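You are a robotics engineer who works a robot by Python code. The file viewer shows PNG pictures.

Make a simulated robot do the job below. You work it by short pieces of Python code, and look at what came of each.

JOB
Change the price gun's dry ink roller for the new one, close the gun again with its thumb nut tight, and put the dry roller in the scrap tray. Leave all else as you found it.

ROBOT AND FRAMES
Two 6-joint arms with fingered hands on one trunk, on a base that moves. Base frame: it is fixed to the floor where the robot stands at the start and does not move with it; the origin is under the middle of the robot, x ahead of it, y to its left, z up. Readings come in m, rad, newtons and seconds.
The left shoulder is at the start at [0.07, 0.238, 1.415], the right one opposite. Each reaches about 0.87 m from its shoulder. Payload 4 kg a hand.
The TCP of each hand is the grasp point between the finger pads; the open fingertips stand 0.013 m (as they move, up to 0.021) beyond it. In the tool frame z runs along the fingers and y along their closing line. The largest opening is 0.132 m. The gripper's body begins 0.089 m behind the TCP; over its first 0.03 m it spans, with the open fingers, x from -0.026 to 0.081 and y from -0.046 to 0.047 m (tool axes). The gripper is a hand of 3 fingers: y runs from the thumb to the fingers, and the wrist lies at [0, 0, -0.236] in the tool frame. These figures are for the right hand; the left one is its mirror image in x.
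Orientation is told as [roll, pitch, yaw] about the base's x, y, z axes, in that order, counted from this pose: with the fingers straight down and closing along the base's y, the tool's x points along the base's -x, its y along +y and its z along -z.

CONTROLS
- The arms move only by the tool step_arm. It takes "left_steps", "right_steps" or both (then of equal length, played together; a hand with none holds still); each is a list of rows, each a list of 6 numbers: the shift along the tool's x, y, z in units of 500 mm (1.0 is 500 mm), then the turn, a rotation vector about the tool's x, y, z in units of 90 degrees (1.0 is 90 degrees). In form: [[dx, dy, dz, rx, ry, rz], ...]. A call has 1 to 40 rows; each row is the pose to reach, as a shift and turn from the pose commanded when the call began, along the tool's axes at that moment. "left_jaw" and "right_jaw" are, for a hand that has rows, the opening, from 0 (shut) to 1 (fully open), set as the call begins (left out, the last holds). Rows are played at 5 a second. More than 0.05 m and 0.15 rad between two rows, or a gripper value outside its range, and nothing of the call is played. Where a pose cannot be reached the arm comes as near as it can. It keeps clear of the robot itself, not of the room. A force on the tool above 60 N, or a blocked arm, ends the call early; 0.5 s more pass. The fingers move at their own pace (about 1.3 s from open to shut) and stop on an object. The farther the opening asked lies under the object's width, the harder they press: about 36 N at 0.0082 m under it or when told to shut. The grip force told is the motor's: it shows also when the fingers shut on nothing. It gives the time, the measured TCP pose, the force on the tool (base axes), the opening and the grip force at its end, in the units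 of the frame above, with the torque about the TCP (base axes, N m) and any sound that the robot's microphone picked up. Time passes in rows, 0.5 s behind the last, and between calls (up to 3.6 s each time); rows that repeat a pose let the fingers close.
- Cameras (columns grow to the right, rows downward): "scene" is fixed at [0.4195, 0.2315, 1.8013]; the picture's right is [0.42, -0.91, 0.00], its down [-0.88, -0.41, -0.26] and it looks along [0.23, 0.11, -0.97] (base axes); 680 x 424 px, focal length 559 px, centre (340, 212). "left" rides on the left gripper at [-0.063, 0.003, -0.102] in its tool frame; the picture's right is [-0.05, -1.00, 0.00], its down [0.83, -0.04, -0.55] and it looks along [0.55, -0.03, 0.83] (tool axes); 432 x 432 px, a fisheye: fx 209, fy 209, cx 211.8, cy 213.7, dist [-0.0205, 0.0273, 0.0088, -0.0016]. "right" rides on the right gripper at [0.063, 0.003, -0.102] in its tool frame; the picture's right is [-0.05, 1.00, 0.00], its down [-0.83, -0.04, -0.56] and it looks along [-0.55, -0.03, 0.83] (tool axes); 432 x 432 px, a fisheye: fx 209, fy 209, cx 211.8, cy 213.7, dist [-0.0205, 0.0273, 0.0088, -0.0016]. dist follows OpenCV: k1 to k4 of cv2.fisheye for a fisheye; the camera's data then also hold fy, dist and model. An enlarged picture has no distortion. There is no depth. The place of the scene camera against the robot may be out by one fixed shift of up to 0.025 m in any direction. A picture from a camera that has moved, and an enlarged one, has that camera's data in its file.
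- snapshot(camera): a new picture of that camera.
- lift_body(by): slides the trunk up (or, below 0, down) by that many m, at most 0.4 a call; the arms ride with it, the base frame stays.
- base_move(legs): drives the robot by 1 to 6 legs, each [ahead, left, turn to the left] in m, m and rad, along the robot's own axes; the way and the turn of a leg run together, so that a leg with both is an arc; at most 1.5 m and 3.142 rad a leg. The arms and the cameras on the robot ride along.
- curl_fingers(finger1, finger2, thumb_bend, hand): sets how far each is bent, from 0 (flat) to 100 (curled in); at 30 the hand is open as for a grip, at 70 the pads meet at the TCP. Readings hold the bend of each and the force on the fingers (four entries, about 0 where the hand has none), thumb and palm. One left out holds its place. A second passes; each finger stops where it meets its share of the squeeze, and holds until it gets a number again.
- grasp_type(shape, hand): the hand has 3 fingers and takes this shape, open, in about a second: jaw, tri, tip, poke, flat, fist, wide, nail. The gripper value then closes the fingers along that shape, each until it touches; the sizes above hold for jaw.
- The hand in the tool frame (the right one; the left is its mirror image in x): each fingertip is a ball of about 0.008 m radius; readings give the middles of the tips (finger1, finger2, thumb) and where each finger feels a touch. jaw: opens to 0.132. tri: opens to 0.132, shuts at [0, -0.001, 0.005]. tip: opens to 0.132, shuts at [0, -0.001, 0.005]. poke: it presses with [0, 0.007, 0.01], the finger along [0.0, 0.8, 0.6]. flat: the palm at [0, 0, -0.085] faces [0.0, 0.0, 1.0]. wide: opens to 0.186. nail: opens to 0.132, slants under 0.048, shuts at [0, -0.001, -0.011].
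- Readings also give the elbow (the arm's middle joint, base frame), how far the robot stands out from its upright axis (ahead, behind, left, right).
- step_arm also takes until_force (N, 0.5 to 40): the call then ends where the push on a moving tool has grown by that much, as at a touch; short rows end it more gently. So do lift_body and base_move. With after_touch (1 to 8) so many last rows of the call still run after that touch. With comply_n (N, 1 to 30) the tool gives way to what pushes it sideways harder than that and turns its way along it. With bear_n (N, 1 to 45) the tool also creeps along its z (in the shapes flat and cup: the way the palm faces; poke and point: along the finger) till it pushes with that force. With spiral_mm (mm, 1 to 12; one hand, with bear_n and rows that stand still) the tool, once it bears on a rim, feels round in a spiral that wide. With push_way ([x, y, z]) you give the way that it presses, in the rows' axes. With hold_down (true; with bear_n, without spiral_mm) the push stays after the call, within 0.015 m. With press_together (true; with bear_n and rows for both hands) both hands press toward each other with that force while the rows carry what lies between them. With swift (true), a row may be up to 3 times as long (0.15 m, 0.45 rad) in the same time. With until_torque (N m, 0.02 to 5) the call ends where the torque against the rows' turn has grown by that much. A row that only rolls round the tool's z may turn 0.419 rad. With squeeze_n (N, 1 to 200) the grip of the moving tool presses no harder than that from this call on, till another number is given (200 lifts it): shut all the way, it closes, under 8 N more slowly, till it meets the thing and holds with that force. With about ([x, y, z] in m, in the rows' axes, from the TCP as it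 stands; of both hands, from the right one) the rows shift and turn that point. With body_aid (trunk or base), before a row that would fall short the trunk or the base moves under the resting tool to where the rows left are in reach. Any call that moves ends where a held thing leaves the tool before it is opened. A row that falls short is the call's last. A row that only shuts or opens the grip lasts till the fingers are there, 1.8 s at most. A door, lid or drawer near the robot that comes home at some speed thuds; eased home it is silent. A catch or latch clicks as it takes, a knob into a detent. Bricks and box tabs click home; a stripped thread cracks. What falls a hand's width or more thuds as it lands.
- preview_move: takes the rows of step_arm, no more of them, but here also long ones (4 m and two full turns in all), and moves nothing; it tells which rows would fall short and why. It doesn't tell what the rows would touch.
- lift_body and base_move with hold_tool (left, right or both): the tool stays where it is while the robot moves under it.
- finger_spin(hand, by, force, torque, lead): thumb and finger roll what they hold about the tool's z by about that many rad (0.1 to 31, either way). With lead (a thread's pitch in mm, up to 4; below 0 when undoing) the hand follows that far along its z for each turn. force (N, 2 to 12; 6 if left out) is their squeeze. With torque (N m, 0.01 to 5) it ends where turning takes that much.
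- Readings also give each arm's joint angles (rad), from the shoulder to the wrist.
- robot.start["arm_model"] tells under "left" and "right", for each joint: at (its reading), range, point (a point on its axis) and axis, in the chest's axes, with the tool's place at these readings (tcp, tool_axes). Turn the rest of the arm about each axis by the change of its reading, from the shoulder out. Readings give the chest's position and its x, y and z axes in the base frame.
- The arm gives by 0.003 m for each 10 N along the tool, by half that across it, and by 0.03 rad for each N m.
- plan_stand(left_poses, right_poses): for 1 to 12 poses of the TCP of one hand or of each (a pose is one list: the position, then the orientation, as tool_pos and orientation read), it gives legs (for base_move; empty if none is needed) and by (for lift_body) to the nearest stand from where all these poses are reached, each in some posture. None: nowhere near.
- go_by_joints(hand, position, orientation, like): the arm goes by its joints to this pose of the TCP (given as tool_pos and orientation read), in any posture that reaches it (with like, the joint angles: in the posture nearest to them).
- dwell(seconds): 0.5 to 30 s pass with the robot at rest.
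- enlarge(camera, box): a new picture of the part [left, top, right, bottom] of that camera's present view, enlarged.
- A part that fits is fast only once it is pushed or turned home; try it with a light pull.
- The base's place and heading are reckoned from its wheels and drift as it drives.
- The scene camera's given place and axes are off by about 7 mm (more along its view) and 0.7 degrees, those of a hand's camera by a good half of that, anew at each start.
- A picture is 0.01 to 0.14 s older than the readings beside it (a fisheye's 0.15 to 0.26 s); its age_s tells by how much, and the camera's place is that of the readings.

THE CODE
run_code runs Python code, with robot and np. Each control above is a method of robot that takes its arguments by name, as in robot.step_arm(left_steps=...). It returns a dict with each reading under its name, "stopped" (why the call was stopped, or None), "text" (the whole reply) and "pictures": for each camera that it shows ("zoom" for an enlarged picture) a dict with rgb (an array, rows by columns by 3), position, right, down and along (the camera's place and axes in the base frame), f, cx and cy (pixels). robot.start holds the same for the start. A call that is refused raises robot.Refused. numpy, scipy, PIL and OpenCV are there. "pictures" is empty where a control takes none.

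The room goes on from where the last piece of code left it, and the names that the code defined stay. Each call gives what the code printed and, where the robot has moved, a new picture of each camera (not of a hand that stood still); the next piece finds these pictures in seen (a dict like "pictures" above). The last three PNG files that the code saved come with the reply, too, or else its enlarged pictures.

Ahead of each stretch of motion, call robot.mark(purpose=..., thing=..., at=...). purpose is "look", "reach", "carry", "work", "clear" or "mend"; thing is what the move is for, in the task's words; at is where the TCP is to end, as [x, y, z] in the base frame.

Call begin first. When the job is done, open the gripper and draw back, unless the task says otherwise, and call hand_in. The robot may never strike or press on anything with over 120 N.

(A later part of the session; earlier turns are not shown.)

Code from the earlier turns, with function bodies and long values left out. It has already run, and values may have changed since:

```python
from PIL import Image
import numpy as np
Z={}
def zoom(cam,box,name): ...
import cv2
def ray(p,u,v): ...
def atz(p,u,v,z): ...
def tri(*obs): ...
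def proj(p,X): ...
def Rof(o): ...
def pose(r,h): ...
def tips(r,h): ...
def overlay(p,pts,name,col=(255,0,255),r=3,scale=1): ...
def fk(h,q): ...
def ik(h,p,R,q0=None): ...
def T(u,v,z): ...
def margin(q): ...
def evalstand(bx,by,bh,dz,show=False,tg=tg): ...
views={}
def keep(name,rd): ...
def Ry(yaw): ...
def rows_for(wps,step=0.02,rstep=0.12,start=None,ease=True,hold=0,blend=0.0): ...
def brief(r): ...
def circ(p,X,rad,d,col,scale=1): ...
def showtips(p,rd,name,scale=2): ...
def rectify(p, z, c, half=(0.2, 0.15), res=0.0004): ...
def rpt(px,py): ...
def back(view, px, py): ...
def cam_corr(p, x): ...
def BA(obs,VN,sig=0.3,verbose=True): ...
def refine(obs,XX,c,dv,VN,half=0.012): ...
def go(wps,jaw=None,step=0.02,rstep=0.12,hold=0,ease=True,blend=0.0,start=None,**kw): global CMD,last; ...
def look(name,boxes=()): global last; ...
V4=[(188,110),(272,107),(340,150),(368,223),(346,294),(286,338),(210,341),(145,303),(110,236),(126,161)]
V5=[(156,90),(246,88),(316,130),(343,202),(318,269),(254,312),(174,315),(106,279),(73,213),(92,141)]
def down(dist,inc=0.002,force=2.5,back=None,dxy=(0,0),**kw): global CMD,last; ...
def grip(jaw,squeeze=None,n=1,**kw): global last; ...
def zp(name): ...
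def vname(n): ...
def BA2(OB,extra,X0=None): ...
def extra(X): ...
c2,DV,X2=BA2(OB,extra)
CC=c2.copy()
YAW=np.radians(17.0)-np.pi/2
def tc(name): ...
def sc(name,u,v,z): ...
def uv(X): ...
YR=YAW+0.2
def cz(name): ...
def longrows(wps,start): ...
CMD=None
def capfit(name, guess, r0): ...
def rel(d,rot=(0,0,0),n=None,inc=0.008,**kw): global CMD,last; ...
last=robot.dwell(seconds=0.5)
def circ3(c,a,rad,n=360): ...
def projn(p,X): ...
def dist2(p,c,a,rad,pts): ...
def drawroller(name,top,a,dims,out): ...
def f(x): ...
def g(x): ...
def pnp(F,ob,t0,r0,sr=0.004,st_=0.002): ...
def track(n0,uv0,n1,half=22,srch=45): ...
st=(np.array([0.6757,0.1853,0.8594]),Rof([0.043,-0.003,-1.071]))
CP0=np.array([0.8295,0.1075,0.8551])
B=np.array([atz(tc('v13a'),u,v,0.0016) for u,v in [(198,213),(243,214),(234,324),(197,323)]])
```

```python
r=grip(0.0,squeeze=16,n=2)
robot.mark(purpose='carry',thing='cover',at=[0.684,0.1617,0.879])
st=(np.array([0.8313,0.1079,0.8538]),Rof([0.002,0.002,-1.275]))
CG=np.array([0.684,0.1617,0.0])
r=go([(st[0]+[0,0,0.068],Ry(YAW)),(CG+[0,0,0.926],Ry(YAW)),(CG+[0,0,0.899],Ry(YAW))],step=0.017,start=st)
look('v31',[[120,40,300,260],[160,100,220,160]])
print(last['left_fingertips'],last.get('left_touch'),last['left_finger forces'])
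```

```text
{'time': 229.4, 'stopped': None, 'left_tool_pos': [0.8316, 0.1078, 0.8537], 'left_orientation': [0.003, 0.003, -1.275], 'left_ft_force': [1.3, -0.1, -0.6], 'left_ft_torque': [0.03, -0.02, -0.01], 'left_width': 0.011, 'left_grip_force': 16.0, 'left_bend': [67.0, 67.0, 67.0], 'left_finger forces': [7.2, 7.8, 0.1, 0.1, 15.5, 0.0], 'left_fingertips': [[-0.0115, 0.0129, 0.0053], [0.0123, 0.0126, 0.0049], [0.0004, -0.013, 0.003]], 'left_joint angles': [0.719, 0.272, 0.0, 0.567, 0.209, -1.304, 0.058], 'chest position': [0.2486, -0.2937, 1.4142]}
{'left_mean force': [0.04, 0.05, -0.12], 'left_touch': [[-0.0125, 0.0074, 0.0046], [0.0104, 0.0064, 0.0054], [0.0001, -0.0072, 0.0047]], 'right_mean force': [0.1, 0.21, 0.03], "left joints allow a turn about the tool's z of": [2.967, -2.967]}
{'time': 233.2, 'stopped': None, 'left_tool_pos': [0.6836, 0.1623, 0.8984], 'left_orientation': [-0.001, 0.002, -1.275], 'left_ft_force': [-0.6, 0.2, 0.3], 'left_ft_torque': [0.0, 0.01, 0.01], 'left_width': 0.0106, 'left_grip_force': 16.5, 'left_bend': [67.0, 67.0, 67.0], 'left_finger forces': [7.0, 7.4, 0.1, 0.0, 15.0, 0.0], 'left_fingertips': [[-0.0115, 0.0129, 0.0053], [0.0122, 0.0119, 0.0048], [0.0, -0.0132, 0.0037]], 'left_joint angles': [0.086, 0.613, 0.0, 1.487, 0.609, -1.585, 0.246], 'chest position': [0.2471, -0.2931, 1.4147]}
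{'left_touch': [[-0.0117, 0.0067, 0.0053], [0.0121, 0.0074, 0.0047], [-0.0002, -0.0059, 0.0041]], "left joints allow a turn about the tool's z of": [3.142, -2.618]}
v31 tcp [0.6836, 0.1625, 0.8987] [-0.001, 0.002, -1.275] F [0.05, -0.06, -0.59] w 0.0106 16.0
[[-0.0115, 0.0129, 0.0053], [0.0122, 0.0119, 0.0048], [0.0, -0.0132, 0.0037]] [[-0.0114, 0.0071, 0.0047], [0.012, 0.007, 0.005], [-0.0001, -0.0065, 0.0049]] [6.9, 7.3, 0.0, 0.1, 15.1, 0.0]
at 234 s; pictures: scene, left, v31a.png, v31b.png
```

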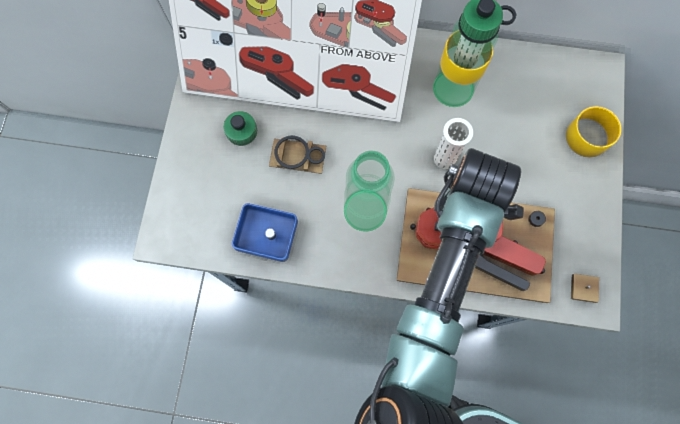

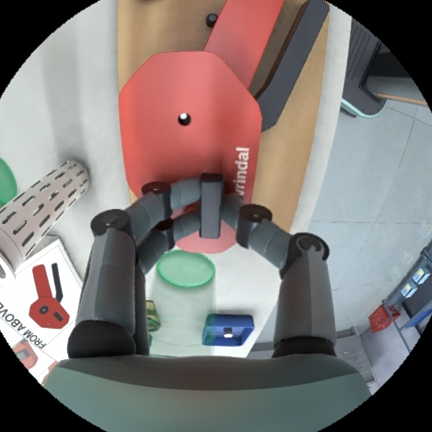

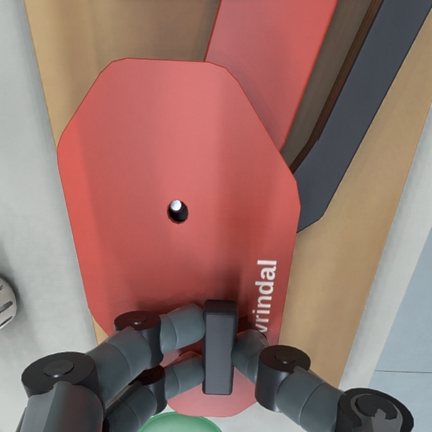

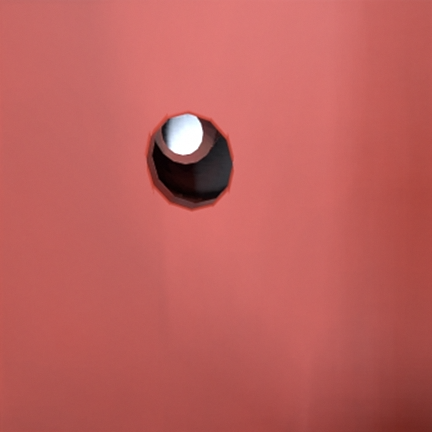

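```python
hole=atz(tc('v31b'),191,160,0.0125); stud=atz(tc('v31b'),182,134,0.8986-0.876)
print(hole,stud,stud-hole)
print('v13',atz(tc('v13b'),191,159,0.0136),atz(tc('v13b'),173,169,0.0036))
# direction of the trigger and handle edges, now and when the cover came off
def ang(n,a,b,z):
    d=atz(tc(n),*a,z)-atz(tc(n),*b,z); return np.arctan2(d[1],d[0])
ims=[]
for n,zt_ in [('v13',0.8796),('v31',0.8986)]:
    p=tc(n); A,B=np.meshgrid(np.arange(0.07,-0.11,-0.0003),np.arange(-0.2,0.06,0.0003))
    X=np.stack([B,A,np.full_like(A,zt_-0.856)],-1); q=X-p['position']; x,y,w=q@p['right'],q@p['down'],q@p['along']
    rr=np.hypot(x,y);t=np.arctan2(rr,w);k=p['dist'];td=t*(1+k[0]*t**2+k[1]*t**4+k[2]*t**6+k[3]*t**8)
    ims.append(cv2.remap(p['rgb'],(p['cx']+p['f']*td*x/rr).astype('f4'),(p['cy']+p['fy']*td*y/rr).astype('f4'),cv2.INTER_CUBIC))
Image.fromarray(np.hstack([ims[0],(ims[0]//2+ims[1]//2)])).save('a.png')
a=Z['v14a']['rgb'];b=Z['v31a']['rgb']; Image.fromarray(cv2.resize(a//2+b//2,None,fx=2,fy=2)).save('b.png')
```

```text
[-0.0507  0.018   0.0125] [-0.0517  0.0199  0.0226] [-0.0009  0.0019  0.0101]
v13 [-0.0507  0.0181  0.0136] [-0.0512  0.0186  0.0036]
at 234 s; pictures: a.png, b.png
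```

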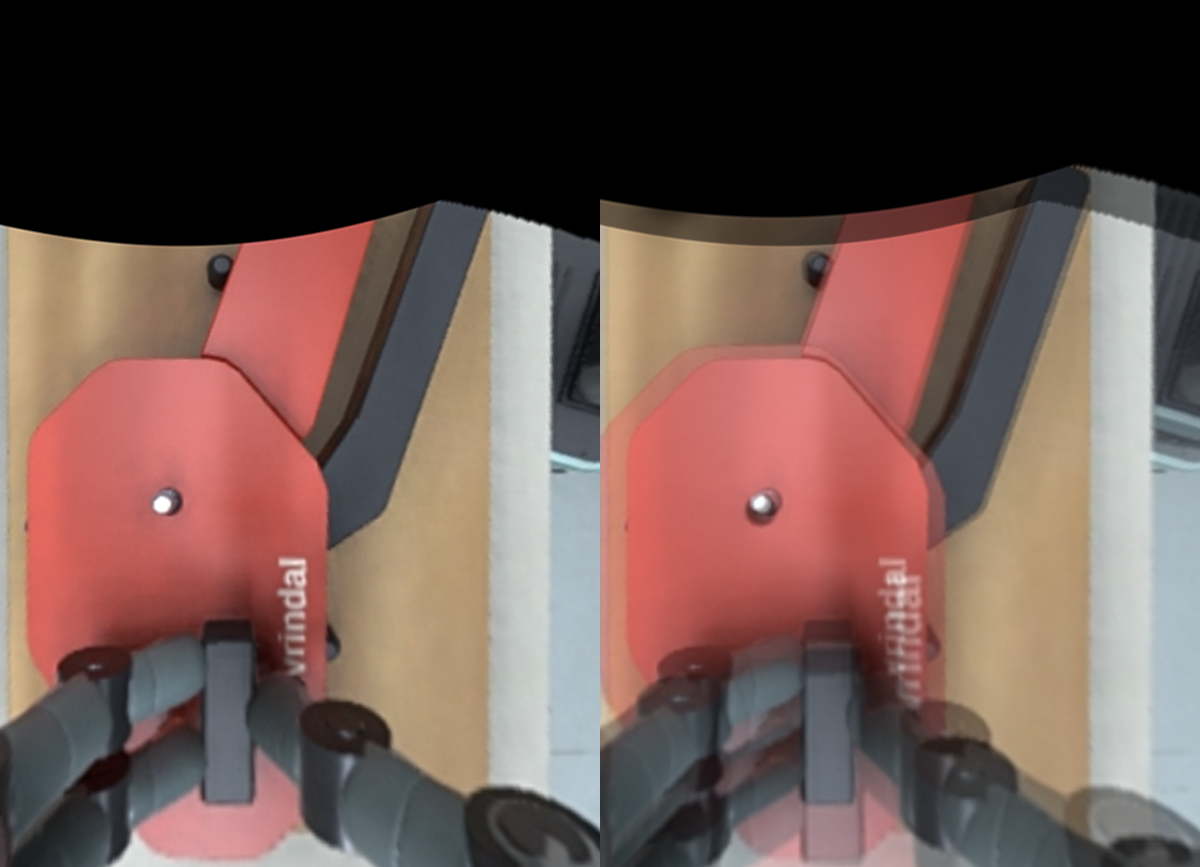

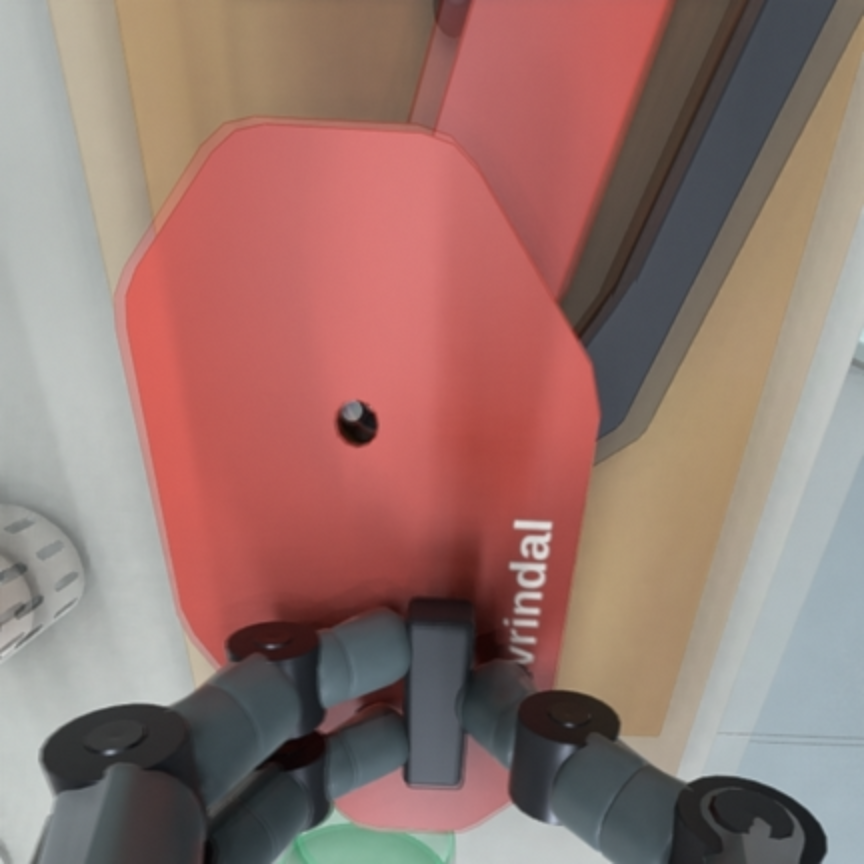

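```python
dxy=pose(last,'left')[1]@np.array([-0.0008,0.0016,0])
r=down(0.024,inc=0.002,force=4,dxy=dxy[:2])
look('v32',[[120,40,300,260],[160,100,220,160]])
print(last['left_fingertips'],last.get('left_touch'),last['left_finger forces'])
```

```text
{'time': 236.3, 'stopped': None, 'left_tool_pos': [0.6851, 0.1626, 0.8767], 'left_orientation': [0.001, 0.002, -1.275], 'left_ft_force': [-0.2, 0.2, 1.0], 'left_ft_torque': [0.01, -0.02, -0.03], 'left_width': 0.0105, 'left_grip_force': 16.3, 'left_bend': [68.0, 67.0, 67.0], 'left_finger forces': [7.2, 7.2, 0.0, 0.0, 15.0, 0.0], 'left_fingertips': [[-0.0115, 0.0119, 0.0053], [0.0122, 0.0119, 0.0048], [0.0, -0.0132, 0.0037]], 'left_joint angles': [0.098, 0.576, 0.0, 1.417, 0.572, -1.536, 0.211], 'chest position': [0.2469, -0.2933, 1.4147]}
{'left_touch': [[-0.0113, 0.0072, 0.0054], [0.0119, 0.0075, 0.0049], [0.0001, -0.0071, 0.0039]], "left joints allow a turn about the tool's z of": [3.142, -2.793]}
v32 tcp [0.6851, 0.1627, 0.8766] [0.003, 0.002, -1.275] F [0.09, -0.44, 1.93] w 0.0105 16.0
[[-0.0115, 0.0119, 0.0053], [0.0122, 0.0119, 0.0048], [0.0, -0.0132, 0.0037]] [[-0.0108, 0.0066, 0.004], [0.0119, 0.0068, 0.005], [0.0006, -0.0068, 0.0037]] [7.3, 7.6, 0.0, 0.0, 16.0, 0.0]
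at 237 s; pictures: scene, left, v32a.png, v32b.png
```

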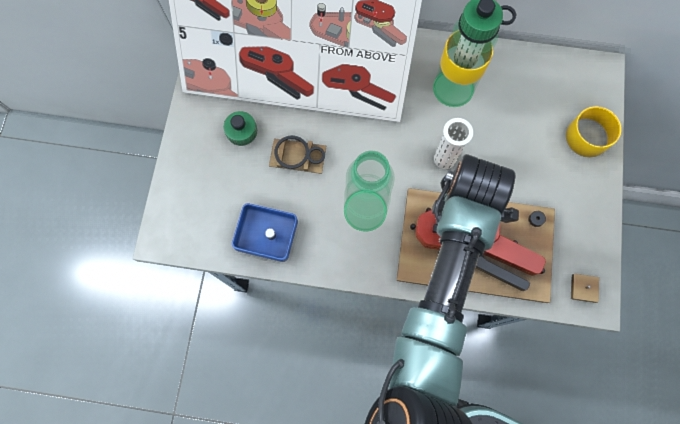

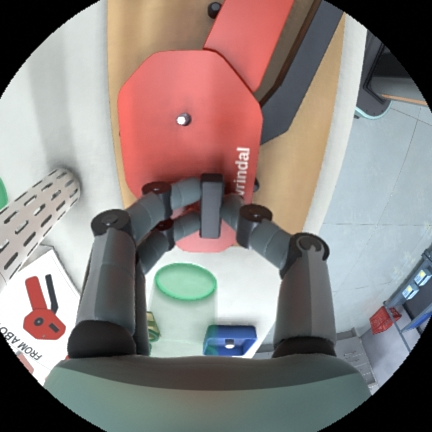

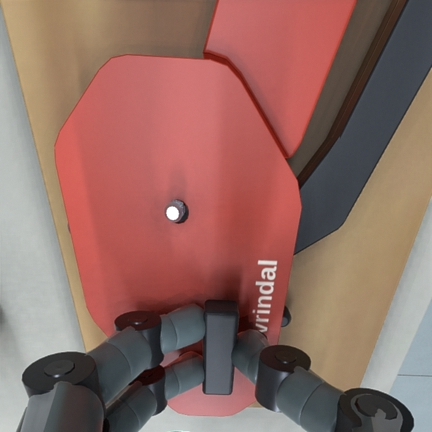

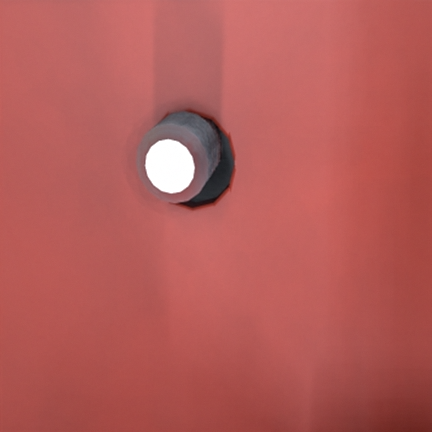

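```python
robot.mark(purpose='clear',thing='cover',at=[0.685,0.1627,0.905])
r=grip(0.22)
st=(np.array([0.6851,0.1627,0.8758]),Rof([0.001,0.002,-1.275]))
NP0=np.array([0.7795,0.0238,0.850])
robot.mark(purpose='reach',thing='thumb nut',at=[0.7795,0.0238,0.85])
r=go([(st[0]+[0,0,0.03],Ry(YAW)),(NP0+[0,0,0.052],Ry(YAW)),(NP0+[0,0,0.017],Ry(YAW))],step=0.022,start=st,jaw=0.25)
look('v33',[[160,130,270,240],[200,280,280,355]])
zoom('scene',[405,190,520,262],'sc7')
```

```text
{'time': 238.3, 'stopped': None, 'left_tool_pos': [0.685, 0.1629, 0.8764], 'left_orientation': [0.003, 0.002, -1.275], 'left_ft_force': [-1.3, 0.1, 2.9], 'left_ft_torque': [0.0, -0.09, 0.0], 'left_width': 0.0336, 'left_grip_force': 0.2, 'left_bend': [61.0, 60.0, 60.0], 'left_finger forces': [1.6, 1.5, 0.0, 0.0, 0.0, 0.0], 'left_fingertips': [[-0.0116, 0.0236, 0.0051], [0.0124, 0.0263, 0.0051], [0.0005, -0.0249, 0.0045]], 'left_joint angles': [0.099, 0.576, 0.0, 1.414, 0.572, -1.532, 0.209], 'chest position': [0.2467, -0.2926, 1.4153]}
{'left_mean force': [-0.53, -0.36, 2.54], 'left_touch': [[-0.0129, 0.0235, 0.0143], [0.0103, 0.0248, 0.0132], None], 'right_mean force': [0.15, 0.01, 0.07], "left joints allow a turn about the tool's z of": [3.142, -2.793]}
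{'time': 241.8, 'stopped': None, 'left_tool_pos': [0.7807, 0.0239, 0.8668], 'left_orientation': [0.001, 0.003, -1.275], 'left_ft_force': [-0.5, 0.1, 0.7], 'left_ft_torque': [0.0, 0.0, -0.03], 'left_width': 0.033, 'left_grip_force': 0.1, 'left_bend': [60.0, 60.0, 60.0], 'left_finger forces': [0.0, 0.1, 0.1, 0.0, 0.0, 0.0], 'left_fingertips': [[-0.0122, 0.0238, 0.0055], [0.0123, 0.0242, 0.0051], [0.0005, -0.0249, 0.0045]], 'left_joint angles': [0.393, 0.168, 0.0, 1.175, 0.154, -1.567, 0.23], 'chest position': [0.2472, -0.2928, 1.4143]}
{"left joints allow a turn about the tool's z of": [3.142, -2.793]}
v33 tcp [0.7808, 0.024, 0.8669] [0.001, 0.002, -1.275] F [0.12, 0.26, -0.56] w 0.033 0.0
at 242 s; pictures: scene, left, v33a.png, v33b.png, sc7.png
```

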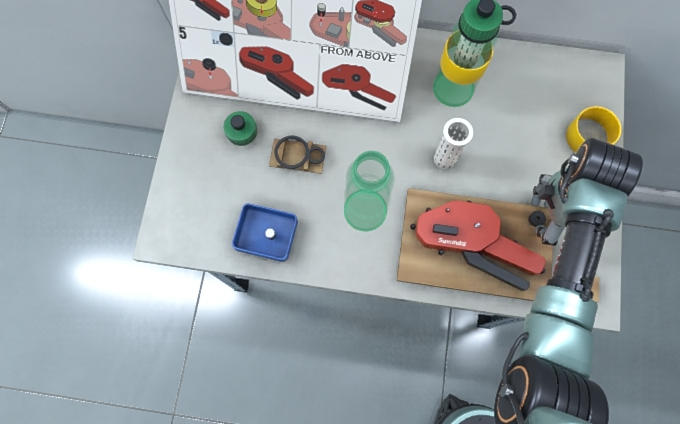

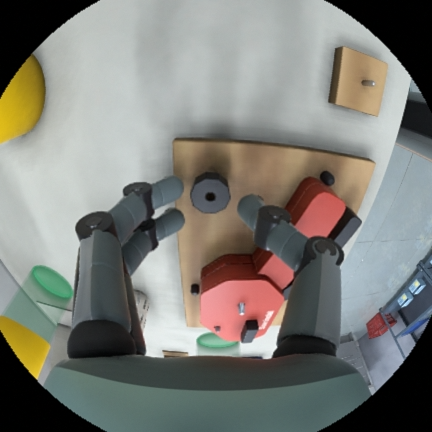

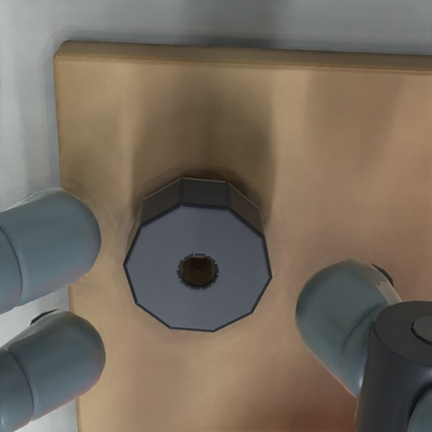

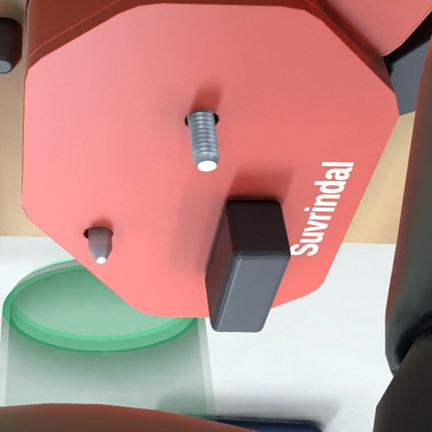

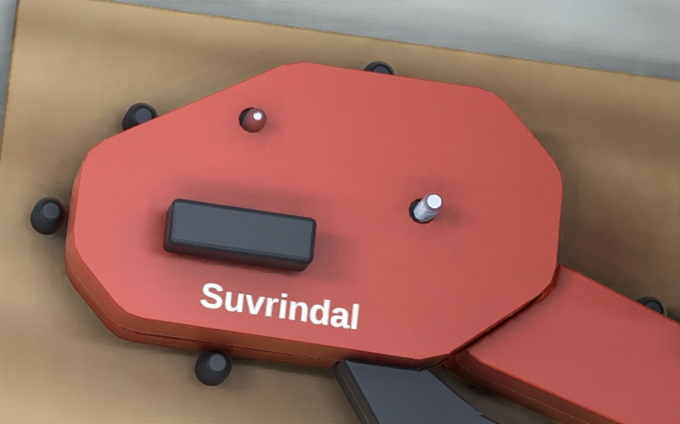

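```python
VV=[(180,205),(230,207),(266,237),(272,277),(252,313),(213,332),(170,329),(136,303),(123,264),(139,226)]
def nutfit(name,VV,zs):
    for z in zs:
        V=np.array([atz(tc(name),u,v,z) for u,v in VV]); cen=V.mean(0); print(name,z,cen,np.linalg.norm(V-cen,axis=1).mean().round(5))
nutfit('v33a',VV,[0.016,0.018,0.020])
nutfit('v5b',V5,[0.8861-0.8793]); nutfit('v4c',V4,[0.9169-0.8793])
X=np.array([atz(tc('v33a'),u,v,0.018) for u,v in VV]).mean(0)
r=rel([X[0]-0.0011,X[1]-0.0015,0.0168],n=3,until_force=3)
look('v34',[[160,150,270,260],[180,175,240,235]])
```

```text
v33a 0.016 [0.0012 0.0013 0.016 ] 0.01397
v33a 0.018 [0.0023 0.0013 0.018 ] 0.01419
v33a 0.02 [0.0034 0.0012 0.02  ] 0.01442
v5b 0.006800000000000028 [-0.0008  0.0008  0.0068] 0.01425
v4c 0.03760000000000008 [-0.0043  0.0073  0.0376] 0.01418
{'time': 243.4, 'stopped': None, 'left_tool_pos': [0.7806, 0.025, 0.8482], 'left_orientation': [-0.001, 0.003, -1.275], 'left_ft_force': [0.0, 0.0, -0.1], 'left_ft_torque': [-0.04, -0.01, -0.02], 'left_width': 0.033, 'left_grip_force': 0.1, 'left_bend': [60.0, 60.0, 60.0], 'left_finger forces': [0.1, 0.0, 0.1, 0.1, 0.1, 0.0], 'left_fingertips': [[-0.0122, 0.0238, 0.0055], [0.0123, 0.0242, 0.0051], [0.0005, -0.0249, 0.0045]], 'left_joint angles': [0.403, 0.164, 0.0, 1.103, 0.15, -1.51, 0.22], 'chest position': [0.2472, -0.2928, 1.4143]}
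{"left joints allow a turn about the tool's z of": [3.142, -2.793]}
v34 tcp [0.7797, 0.0253, 0.8496] [0.001, 0.003, -1.275] F [0.04, -0.35, 0.17] w 0.033 0.1
at 244 s; pictures: scene, left, v34a.png, v34b.png
```

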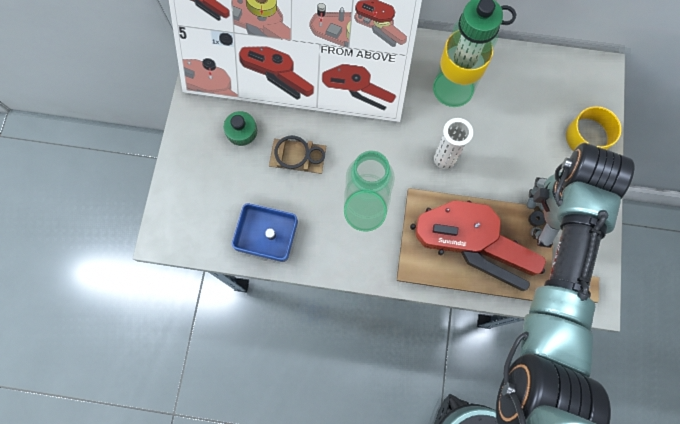

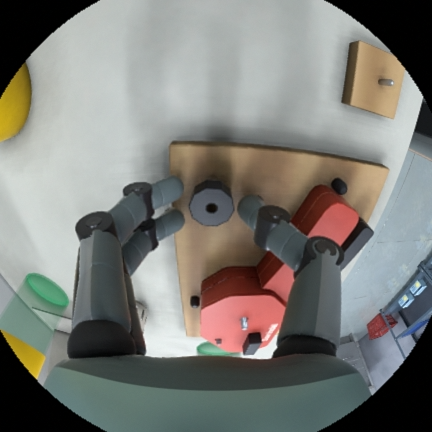

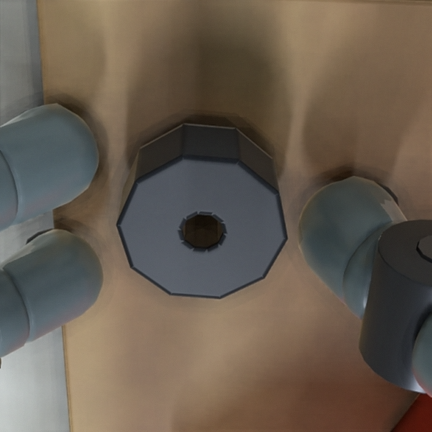

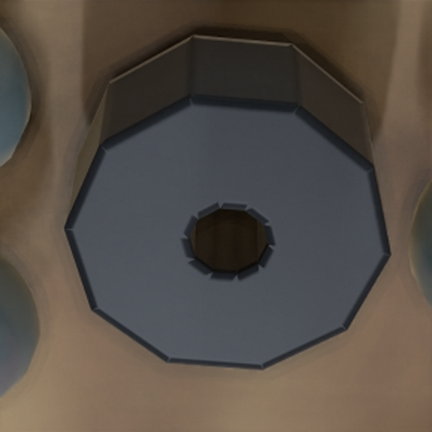

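```python
r=grip(0.0,squeeze=8,n=2)
robot.mark(purpose='carry',thing='thumb nut',at=[0.717,0.1178,0.888])
st=(np.array([0.7799,0.0252,0.8490]),Rof([0.0,0.003,-1.275]))
SN=np.array([0.7169,0.1178,0.0])
r=go([(st[0]+[0,0,0.058],Ry(YAW)),(SN+[0,0,0.911],Ry(YAW)),(SN+[0,0,0.896],Ry(YAW))],step=0.018,start=st)
look('v35',[[160,150,270,260],[180,175,240,235],[140,110,290,260]])
print(last['left_fingertips'],last.get('left_touch'),last['left_finger forces'])
```

```text
{'time': 245.2, 'stopped': None, 'left_tool_pos': [0.7798, 0.0252, 0.8496], 'left_orientation': [0.001, 0.002, -1.275], 'left_ft_force': [-0.1, 0.6, 0.3], 'left_ft_torque': [0.01, 0.0, -0.02], 'left_width': 0.0201, 'left_grip_force': 8.5, 'left_bend': [64.0, 64.0, 64.0], 'left_finger forces': [4.8, 3.1, 0.1, 0.0, 7.5, 0.0], 'left_fingertips': [[-0.0115, 0.0173, 0.0049], [0.0122, 0.0177, 0.0055], [0.0001, -0.0195, 0.0042]], 'left_joint angles': [0.4, 0.164, 0.0, 1.108, 0.15, -1.51, 0.222], 'chest position': [0.2472, -0.2928, 1.4143]}
{'left_mean force': [0.12, -0.24, 0.44], 'left_touch': [[-0.0094, 0.0118, 0.0048], [0.0082, 0.0132, 0.0049], [0.0004, -0.0117, 0.0034]], 'right_mean force': [0.03, -0.24, 0.08], "left joints allow a turn about the tool's z of": [3.142, -2.793]}
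{'time': 248.1, 'stopped': None, 'left_tool_pos': [0.7147, 0.1166, 0.895], 'left_orientation': [0.001, -0.006, -1.276], 'left_ft_force': [-0.5, -0.5, 0.1], 'left_ft_torque': [-0.01, -0.02, 0.0], 'left_width': 0.0201, 'left_grip_force': 7.5, 'left_bend': [64.0, 64.0, 64.0], 'left_finger forces': [4.7, 3.1, 0.0, 0.0, 7.0, 0.0], 'left_fingertips': [[-0.0115, 0.0173, 0.0049], [0.0122, 0.0177, 0.0055], [0.0001, -0.0195, 0.0042]], 'left_joint angles': [0.185, 0.461, 0.0, 1.442, 0.461, -1.635, 0.237], 'chest position': [0.2469, -0.2925, 1.4143]}
{'left_touch': [[-0.0091, 0.0121, 0.0052], [0.0073, 0.0127, 0.005], [0.0014, -0.0128, 0.0042]], "left joints allow a turn about the tool's z of": [3.142, -2.618]}
v35 tcp [0.715, 0.1169, 0.8951] [0.001, -0.006, -1.276] F [0.05, 0.15, -0.1] w 0.0201 8.2
[[-0.0115, 0.0173, 0.0049], [0.0122, 0.0177, 0.0055], [0.0001, -0.0195, 0.0042]] [[-0.0088, 0.0117, 0.0045], [0.0074, 0.0127, 0.0048], [0.0006, -0.0118, 0.0039]] [4.7, 3.2, 0.0, 0.1, 7.1, 0.0]
at 249 s; pictures: scene, left, v35a.png, v35b.png, v35c.png
```

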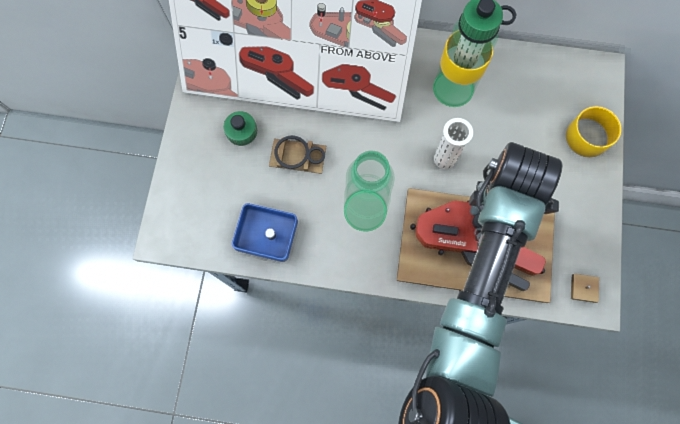

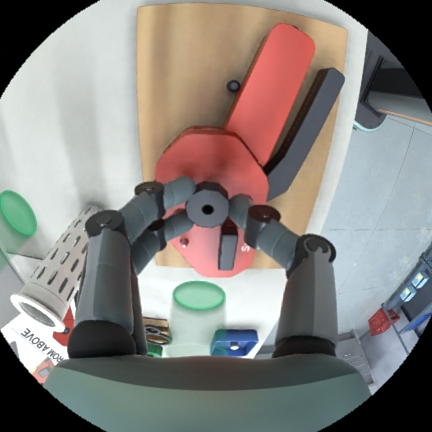

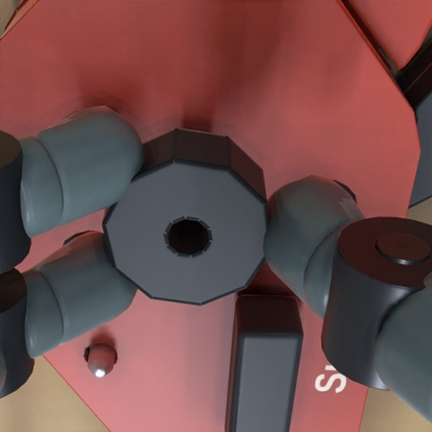

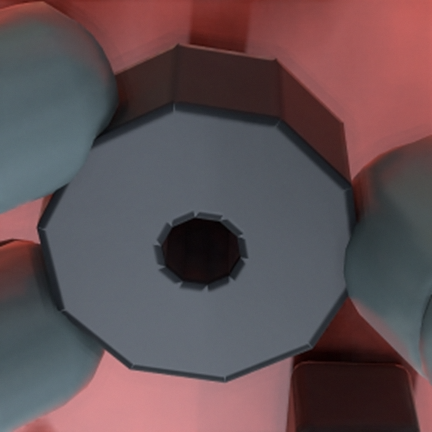

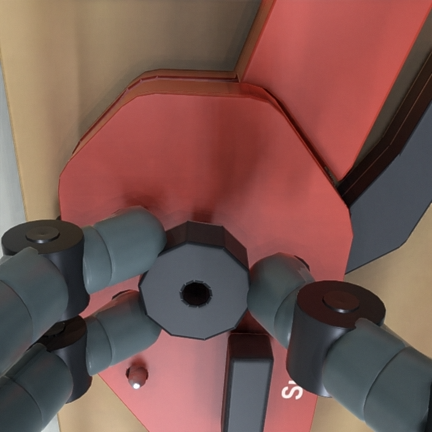

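```python
def czv(n): 
    v=vname(n); return cam_corr(zp(n),CC+DV.get(v,np.zeros(6)))
J=atz(czv('v5a'),249,39,0.856); J2=atz(czv('v4a'),253,45,0.856); print(J,J2)
K1=atz(czv('v4a'),403,203,0.853); print(K1)
p5,R5=pose(last,'left')
toT=lambda X:R5.T@(np.array(X)-p5)
F={'pin':toT(X2['pin']),'J':toT((J+J2)/2),'K':toT(K1),'b3':toT(X2['bar3']),'b4':toT(X2['bar4'])}
ob={'pin':('v35a',100,373),'J':('v35c',237,80),'K':('v35c',404,245)}
tf=pnp(F,ob,np.zeros(3),np.zeros(3),sr=0.004,st_=0.002)
S_=tf(toT(X2['stud'])); print('stud',S_)
VV=[(175,104),(279,119),(351,189),(352,274),(313,347),(226,381),(133,367),(61,311),(38,229),(86,145)]
nutfit('v35b',[VV[i] for i in (0,1,2,4,5,6,7,8)],[0.001])
for z in [0,0.001,0.002]:
    print(z,atz(tc('v35b'),201,251,z), np.linalg.norm(atz(tc('v35b'),175,104,z)-atz(tc('v35b'),226,381,z))/2,np.linalg.norm(atz(tc('v35b'),279,119,z)-atz(tc('v35b'),133,367,z))/2,np.linalg.norm(atz(tc('v35b'),351,189,z)-atz(tc('v35b'),61,311,z))/2,np.linalg.norm(atz(tc('v35b'),38,229,z)-atz(tc('v35b'),313,347,z))/2/np.cos(np.pi/10))
print('vertical in tool',R5.T@np.array([0,0,-1.]))
print('side edge',atz(tc('v35b'),175,104,0.001),atz(tc('v35b'),178,45,0.013),atz(tc('v35b'),279,119,0.001),atz(tc('v35b'),277,59,0.013))
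```

```text
[0.7212 0.0766 0.856 ] [0.7201 0.0771 0.856 ]
[0.6527 0.1061 0.853 ]
pnp [ 0.001   0.0005  0.0001 -0.0005  0.0002  0.0035] [-0.6  0.1  1.2  0.1 -0.7 -0.2  0.5  0.3  0.1 -0.1  0.   0.9]
stud [0.0016 0.002  0.0196]
v35b 0.001 [0.003  0.0034 0.001 ] 0.01423
0 [0.0013 0.0031 0.    ] 0.014271513483363491 0.014128746668307785 0.014018066465023349 0.014227900739274326
0.001 [0.002  0.0031 0.001 ] 0.014403873135146752 0.01425978224427044 0.014148075549073758 0.014359855909246485
0.002 [0.0026 0.003  0.002 ] 0.01453623278693002 0.014390817820233076 0.014278084633124164 0.014491811079218646
vertical in tool [ 0.006 -0.001  1.   ]
side edge [-0.0122  0.0056  0.001 ] [-0.012   0.0056  0.013 ] [-0.0111 -0.003   0.001 ] [-0.011  -0.0033  0.013 ]
at 249 s; pictures: none, as the robot has not moved
```

```python
dxy=pose(last,'left')[1]@np.array([0.0003,-0.001,0])
r=down(0.012,inc=0.0012,force=2.5,dxy=dxy[:2])
look('v36',[[160,150,270,260],[180,175,240,235]])
print(last['left_fingertips'],last.get('left_touch'),last['left_finger forces'])
```

```text
{'time': 251.7, 'stopped': None, 'left_tool_pos': [0.7153, 0.1172, 0.8828], 'left_orientation': [0.003, -0.006, -1.276], 'left_ft_force': [1.0, 1.5, 0.3], 'left_ft_torque': [-0.01, 0.01, 0.06], 'left_width': 0.0192, 'left_grip_force': 7.8, 'left_bend': [64.0, 64.0, 64.0], 'left_finger forces': [4.6, 3.6, 0.0, 0.0, 6.5, 0.1], 'left_fingertips': [[-0.012, 0.0167, 0.0059], [0.0122, 0.0177, 0.0055], [0.0001, -0.0195, 0.0042]], 'left_joint angles': [0.187, 0.447, 0.0, 1.408, 0.443, -1.604, 0.225], 'chest position': [0.2475, -0.2926, 1.4144]}
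{'left_touch': [[-0.009, 0.0122, 0.006], [0.0081, 0.0133, 0.0054], [0.0019, -0.0128, 0.0035]], "left joints allow a turn about the tool's z of": [3.142, -2.793]}
v36 tcp [0.7153, 0.1171, 0.8828] [0.003, -0.006, -1.276] F [0.53, 1.82, 0.9] w 0.0191 7.9
[[-0.012, 0.0167, 0.0059], [0.0122, 0.0177, 0.0055], [-0.0004, -0.0177, 0.0039]] [[-0.0083, 0.012, 0.0051], [0.0083, 0.013, 0.0052], [0.0027, -0.0111, 0.0035]] [4.7, 4.0, 0.0, 0.0, 6.5, 0.1]
at 252 s; pictures: scene, left, v36a.png, v36b.png
```

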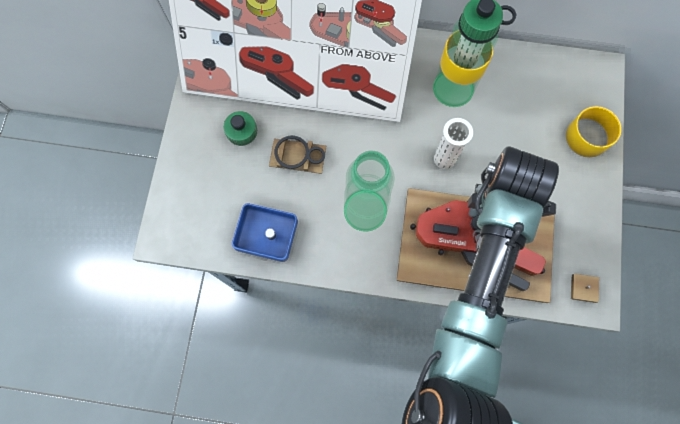

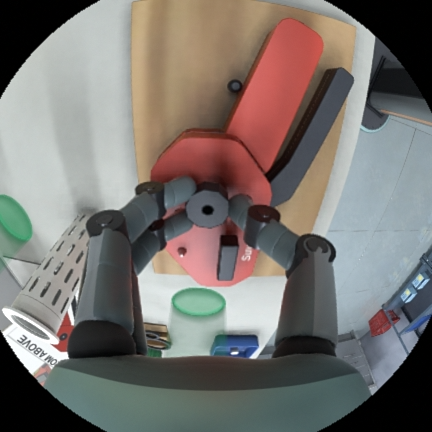

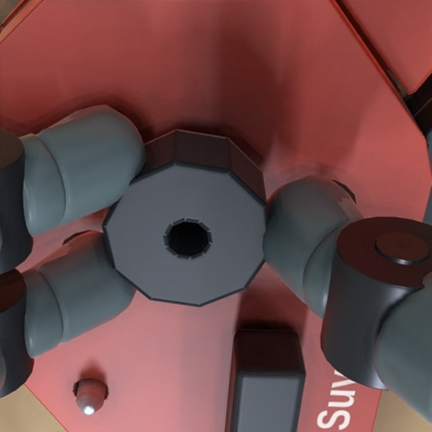

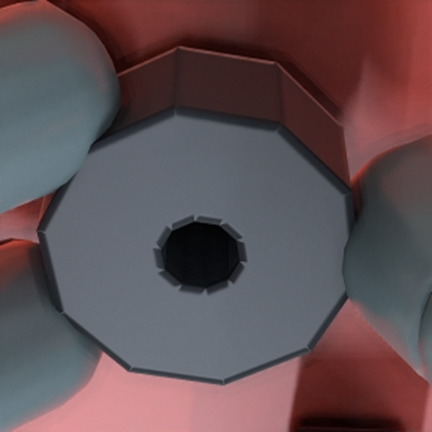

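```python
robot.mark(purpose='work',thing='thumb nut',at=[0.7155,0.118,0.8795])
def turn(ang,inc=0.3,dz=0.0,dxy=(0,0),about=None,**kw):
    global last,CMD
    n=max(1,int(np.ceil(abs(ang)/inc))); s=np.arange(1,n+1)/n
    if n>4:
        n+=1; w=np.ones(n); w[0]=w[-1]=0.5; s=np.cumsum(w)/w.sum()
    rows=[[float(dxy[0]*min(1,(i+1)/2)/0.5),float(dxy[1]*min(1,(i+1)/2)/0.5),float(dz*k/0.5),0,0,float(ang*k/(np.pi/2))] for i,k in enumerate(s)]
    if about is not None: kw['about']=list(about)
    last=robot.step_arm(left_steps=rows,**kw); CMD=None; brief(last); return last
r=turn(2.9,inc=0.2,dxy=(0.0006,0.0004),about=[0.0005,0.0008,0],bear_n=2,until_torque=0.15)
look('v37',[[160,150,270,260],[180,175,240,235]])
print(last['left_ft_torque'],last['left_fingertips'],last.get('left_touch'),last['left_finger forces'])
```

```text
{'time': 255.8, 'stopped': None, 'left_tool_pos': [0.7176, 0.1189, 0.8836], 'left_orientation': [0.002, 0.004, 2.105], 'left_ft_force': [1.4, 1.7, 1.5], 'left_ft_torque': [0.02, -0.01, 0.04], 'left_width': 0.019, 'left_grip_force': 8.1, 'left_bend': [65.0, 64.0, 64.0], 'left_finger forces': [3.9, 3.2, 0.0, 0.0, 8.8, 0.1], 'left_fingertips': [[-0.0118, 0.0163, 0.0063], [0.0122, 0.0177, 0.0055], [0.0004, -0.0193, 0.0039]], 'left_joint angles': [0.195, 0.445, 0.0, 1.395, 0.442, -1.604, -2.683], 'chest position': [0.2479, -0.2927, 1.4144]}
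{'left_touch': [[-0.0093, 0.0107, 0.0063], [0.0088, 0.0118, 0.0055], [0.0021, -0.0124, 0.0045]], "left joints allow a turn about the tool's z of": [0.175, -5.585]}
v37 tcp [0.7176, 0.1189, 0.8835] [0.003, 0.005, 2.106] F [2.11, 1.05, 1.51] w 0.019 7.6
[0.01, -0.04, 0.0] [[-0.0118, 0.0163, 0.0063], [0.0122, 0.0177, 0.0055], [0.0004, -0.0193, 0.0039]] [[-0.0086, 0.0117, 0.0059], [0.0092, 0.0126, 0.0051], [0.0026, -0.0134, 0.0041]] [3.9, 3.2, 0.0, 0.0, 8.7, 0.1]
at 256 s; pictures: scene, left, v37a.png, v37b.png
```

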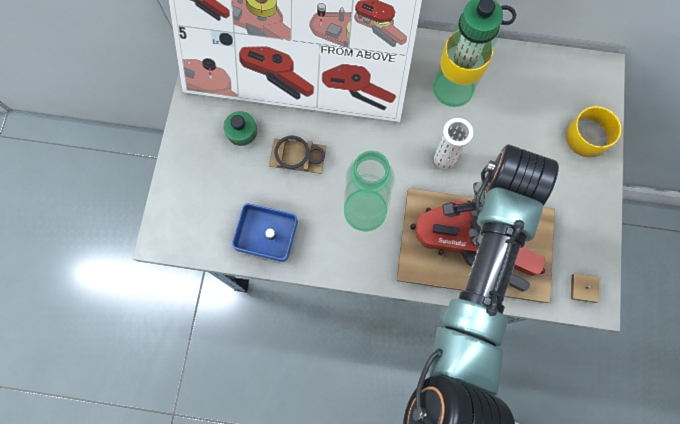

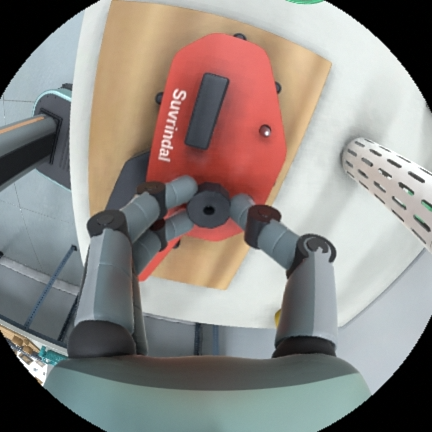

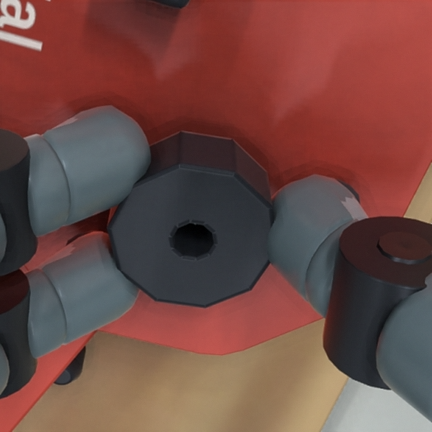

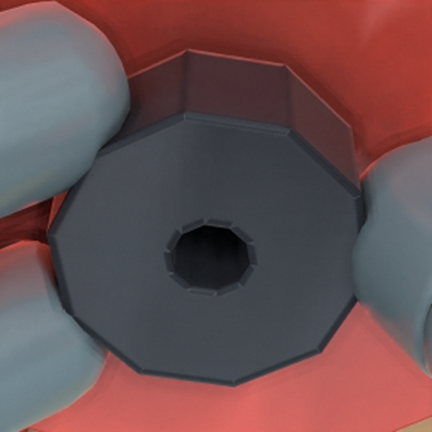

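```python
def backswing(ang,dz=0.0,dxy=(0,0),lift=0.003):
    global last,CMD
    n=int(np.ceil(abs(ang)/0.4))+1; w=np.ones(n); w[0]=w[-1]=0.5; s=np.cumsum(w)/w.sum()
    rows=[[0,0,0,0,0,0]]
    for i,k in enumerate(s):
        up=lift*min(1,(i+1)/2,(n-1-i)/2)
        rows.append([float(dxy[0]*k/0.5),float(dxy[1]*k/0.5),float((dz*k-up)/0.5),0,0,float(ang*k/(np.pi/2))])
    grip(0.215)
    last=robot.step_arm(left_steps=rows[1:]); CMD=None; brief(last); return last
r=backswing(-5.1,dz=-0.0003)
r=grip(0.0,squeeze=8,n=2)
r=turn(5.1,inc=0.25,bear_n=2,until_torque=0.15)
look('v38',[[160,150,270,260],[180,175,240,235]])
print(last['left_ft_torque'],last['left_fingertips'],last.get('left_touch'),last['left_finger forces'])
```

```text
{'time': 257.4, 'stopped': None, 'left_tool_pos': [0.7158, 0.1191, 0.8826], 'left_orientation': [0.005, 0.003, 2.108], 'left_ft_force': [-0.2, 0.9, -0.3], 'left_ft_torque': [-0.03, 0.02, -0.01], 'left_width': 0.0266, 'left_grip_force': 0.1, 'left_bend': [61.0, 62.0, 62.0], 'left_finger forces': [0.0, 0.0, 0.1, 0.1, 0.0, 0.1], 'left_fingertips': [[-0.0121, 0.0226, 0.0058], [0.0121, 0.0217, 0.0059], [0.0, -0.0235, 0.0054]], 'left_joint angles': [0.194, 0.445, 0.0, 1.395, 0.442, -1.604, -2.681], 'chest position': [0.2473, -0.2925, 1.4143]}
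{'left_mean force': [1.04, 0.28, 0.68], 'right_mean force': [0.05, -0.06, 0.24], "left joints allow a turn about the tool's z of": [0.175, -5.585]}
{'time': 260.7, 'stopped': None, 'left_tool_pos': [0.7171, 0.1188, 0.8813], 'left_orientation': [-0.003, 0.002, 0.928], 'left_ft_force': [0.0, -0.8, 0.5], 'left_ft_torque': [0.02, -0.01, 0.0], 'left_width': 0.0283, 'left_grip_force': 0.1, 'left_bend': [62.0, 61.0, 62.0], 'left_finger forces': [0.4, 0.0, 0.0, 0.0, 0.1, 0.0], 'left_fingertips': [[-0.0122, 0.0227, 0.005], [0.0121, 0.0217, 0.0059], [0.0, -0.0235, 0.0054]], 'left_joint angles': [0.195, 0.443, 0.0, 1.393, 0.438, -1.602, 2.423], 'chest position': [0.2474, -0.2925, 1.4143]}
{'left_touch': [[-0.0105, 0.0327, 0.0048], None, None], "left joints allow a turn about the tool's z of": [5.411, -0.524]}
{'time': 262.1, 'stopped': None, 'left_tool_pos': [0.7171, 0.1189, 0.8811], 'left_orientation': [-0.003, 0.002, 0.925], 'left_ft_force': [0.2, -0.5, 0.1], 'left_ft_torque': [0.02, 0.02, -0.01], 'left_width': 0.0206, 'left_grip_force': 5.3, 'left_bend': [65.0, 65.0, 63.0], 'left_finger forces': [1.8, 2.1, 0.0, 0.1, 4.5, 0.1], 'left_fingertips': [[-0.0116, 0.0177, 0.0051], [0.0123, 0.0173, 0.0047], [-0.0006, -0.0195, 0.0042]], 'left_joint angles': [0.195, 0.443, 0.0, 1.393, 0.438, -1.602, 2.417], 'chest position': [0.2475, -0.2923, 1.4143]}
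{'left_mean force': [0.07, -0.2, 0.19], 'left_touch': [[-0.0058, 0.0129, 0.0053], [0.0078, 0.0119, 0.0055], [-0.0006, -0.0121, 0.0044]], 'right_mean force': [0.0, 0.12, -0.15], "left joints allow a turn about the tool's z of": [5.411, -0.524]}
{'time': 267.0, 'stopped': None, 'left_tool_pos': [0.7175, 0.1189, 0.8794], 'left_orientation': [0.002, 0.009, 2.112], 'left_ft_force': [1.9, 1.9, 2.0], 'left_ft_torque': [0.01, 0.0, 0.0], 'left_width': 0.0202, 'left_grip_force': 7.4, 'left_bend': [65.0, 65.0, 64.0], 'left_finger forces': [2.2, 3.9, 0.0, 0.1, 5.9, 0.0], 'left_fingertips': [[-0.0127, 0.0158, 0.0046], [0.0123, 0.0173, 0.0047], [-0.0006, -0.0195, 0.0042]], 'left_joint angles': [0.195, 0.445, 0.0, 1.388, 0.443, -1.595, -2.681], 'chest position': [0.2475, -0.2925, 1.4143]}
{'left_touch': [[-0.0064, 0.0121, 0.0051], [0.0078, 0.0115, 0.0047], [-0.0001, -0.0115, 0.0042]], "left joints allow a turn about the tool's z of": [0.175, -5.585]}
v38 tcp [0.7173, 0.1189, 0.8794] [0.001, 0.007, 2.114] F [1.85, 0.48, 2.01] w 0.0199 8.0
[0.02, 0.02, 0.03] [[-0.0127, 0.0158, 0.0046], [0.012, 0.0162, 0.0044], [-0.0006, -0.0195, 0.0042]] [[-0.0076, 0.012, 0.0047], [0.008, 0.012, 0.005], [0.0003, -0.0121, 0.0039]] [3.0, 4.7, 0.0, 0.1, 7.3, 0.0]
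at 268 s; pictures: scene, v38a.png, v38b.png
```

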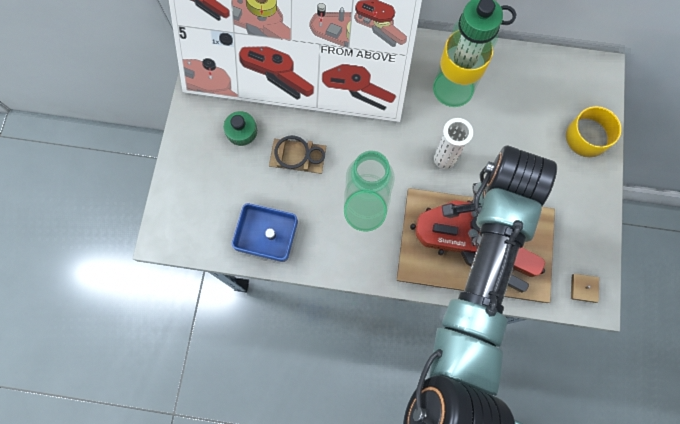

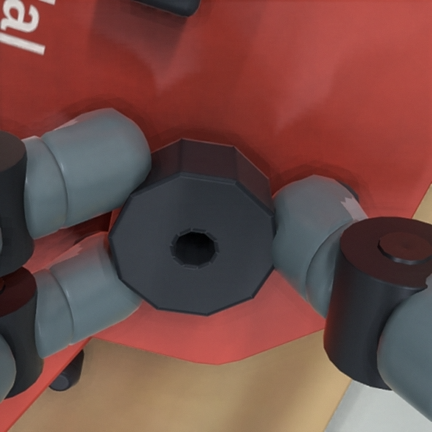

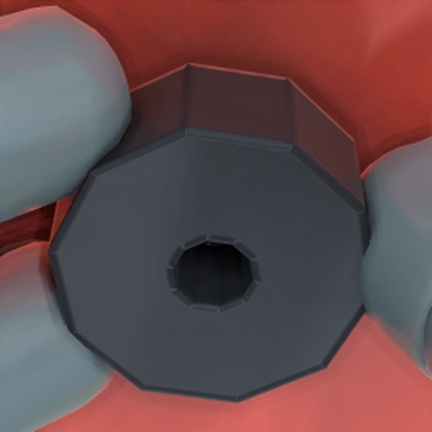

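```python
def nut_top(name,VV):
    # tool-frame centre of the nut's top from its size (corner radius 0.0142)
    best=None
    for z in np.arange(-0.006,0.01,0.0001):
        V=np.array([atz(tc(name),u,v,z) for u,v in VV])[:,:2]
        A=np.c_[2*V,np.ones(len(V))]; s=np.linalg.lstsq(A,(V**2).sum(1),rcond=None)[0]; rad=np.sqrt(s[2]+s[0]**2+s[1]**2)
        if best is None or abs(rad-0.0142)<best[0]: best=(abs(rad-0.0142),np.array([s[0],s[1],z]))
    return best[1]
print('v37',nut_top('v37b',[(186,112),(290,128),(361,197),(321,353),(234,386),(139,373),(67,314),(48,234),(98,152)]))
print('v38',nut_top('v38b',[(187,127),(292,143),(364,212),(326,368),(238,402),(143,390),(70,331),(49,251),(91,171)]))
print('v36',nut_top('v36b',[(175,107),(279,122),(351,192),(311,350),(224,384),(131,370),(60,314),(37,232),(86,148)]))
print('v8',nut_top('v8b',[(168,99),(273,93),(360,143),(388,229),(363,308),(286,359),(193,364),(111,323),(69,246),(89,163)]))
print('v9',nut_top('v9b',[(160,91),(264,92),(344,150),(368,237),(331,314),(253,356),(160,355),(80,308),(48,229),(77,146)]))
print('v5',nut_top('v5b',V5))
# hand height over the cover: distances between cover features
def plane_z(n,pts,ref):
    zs=np.arange(0.005,0.04,0.0001); e=[]
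    for z in zs:
        P=np.array([atz(tc(n),u,v,z)[:2] for u,v in pts]); e.append(abs(np.linalg.norm(P-P.mean(0),axis=1).mean()-ref))
    return zs[np.argmin(e)]
P37=[(36,45),(222,353),(10,10),(70,374)]
o=[track('v37a',p_,'v38a',half=18,srch=20) for p_ in P37]; print(o)
for a,b in zip(P37[:3],o):
    print(atz(tc('v37a'),*a,0.0185),atz(tc('v38a'),*b[0][1:],0.0150))
L37=views['v37']['left'];L38=views['v38']['left']
pts=[(180,100),(165,155),(213,75),(266,131),(110,5),(331,63),(226,290),(240,37)]
o=[track('v37',p_,'v38',half=8,srch=8) for p_ in pts]; print([round(float(x[1]),2) for x in o])
zs=[0.0185,0.0185,0.0065,0.013,0.05,0.05,0.05,0.04]
F={i:atz(tc('v37'),*pts[i],zs[i]) for i in range(8)}
tf=pnp(F,{i:o[i][0] for i in range(8) if o[i][1]>0.85},np.array([0,0,0.004]),np.zeros(3),sr=0.01,st_=0.005)
```

```text
v37 [0.0023 0.0021 0.0004]
v38 [ 0.0026  0.0019 -0.0015]
v36 [0.0016 0.003  0.    ]
v8 [0.001  0.0006 0.002 ]
v9 [0.0012 0.0024 0.003 ]
v5 [-0.001   0.0008  0.0064]
[(('v38a', np.float32(38.96724), np.float32(48.59018)), 0.9840625524520874), (('v38a', np.float32(221.60764), np.float32(362.1975)), 0.9868354797363281), (('v38a', np.float32(13.055233), np.float32(12.957512)), 0.9138121604919434), (('v38a', np.float32(66.55964), np.float32(378.95364)), 0.9032766222953796)]
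[-0.0236  0.0292  0.0185] [-0.0243  0.0281  0.015 ]
[ 0.0422 -0.0054  0.0185] [ 0.0417 -0.0052  0.015 ]
[-0.0293  0.0329  0.0185] [-0.0299  0.0317  0.015 ]
[0.97, 0.96, 0.98, 0.95, 0.99, 1.0, 0.99, 0.97]
pnp [-0.0006  0.0015  0.0019  0.0006 -0.004   0.0052] [-1.6  2.2  1.2  2.  -1.5  1.2 -0.8 -2.4  2.9 -6.2 -1.4 -0.6  3.1  1.1
 -0.5  1.8 -0.1  0.3 -0.4  0.1 -0.4  0.5]
at 268 s; pictures: none, as the robot has not moved
```

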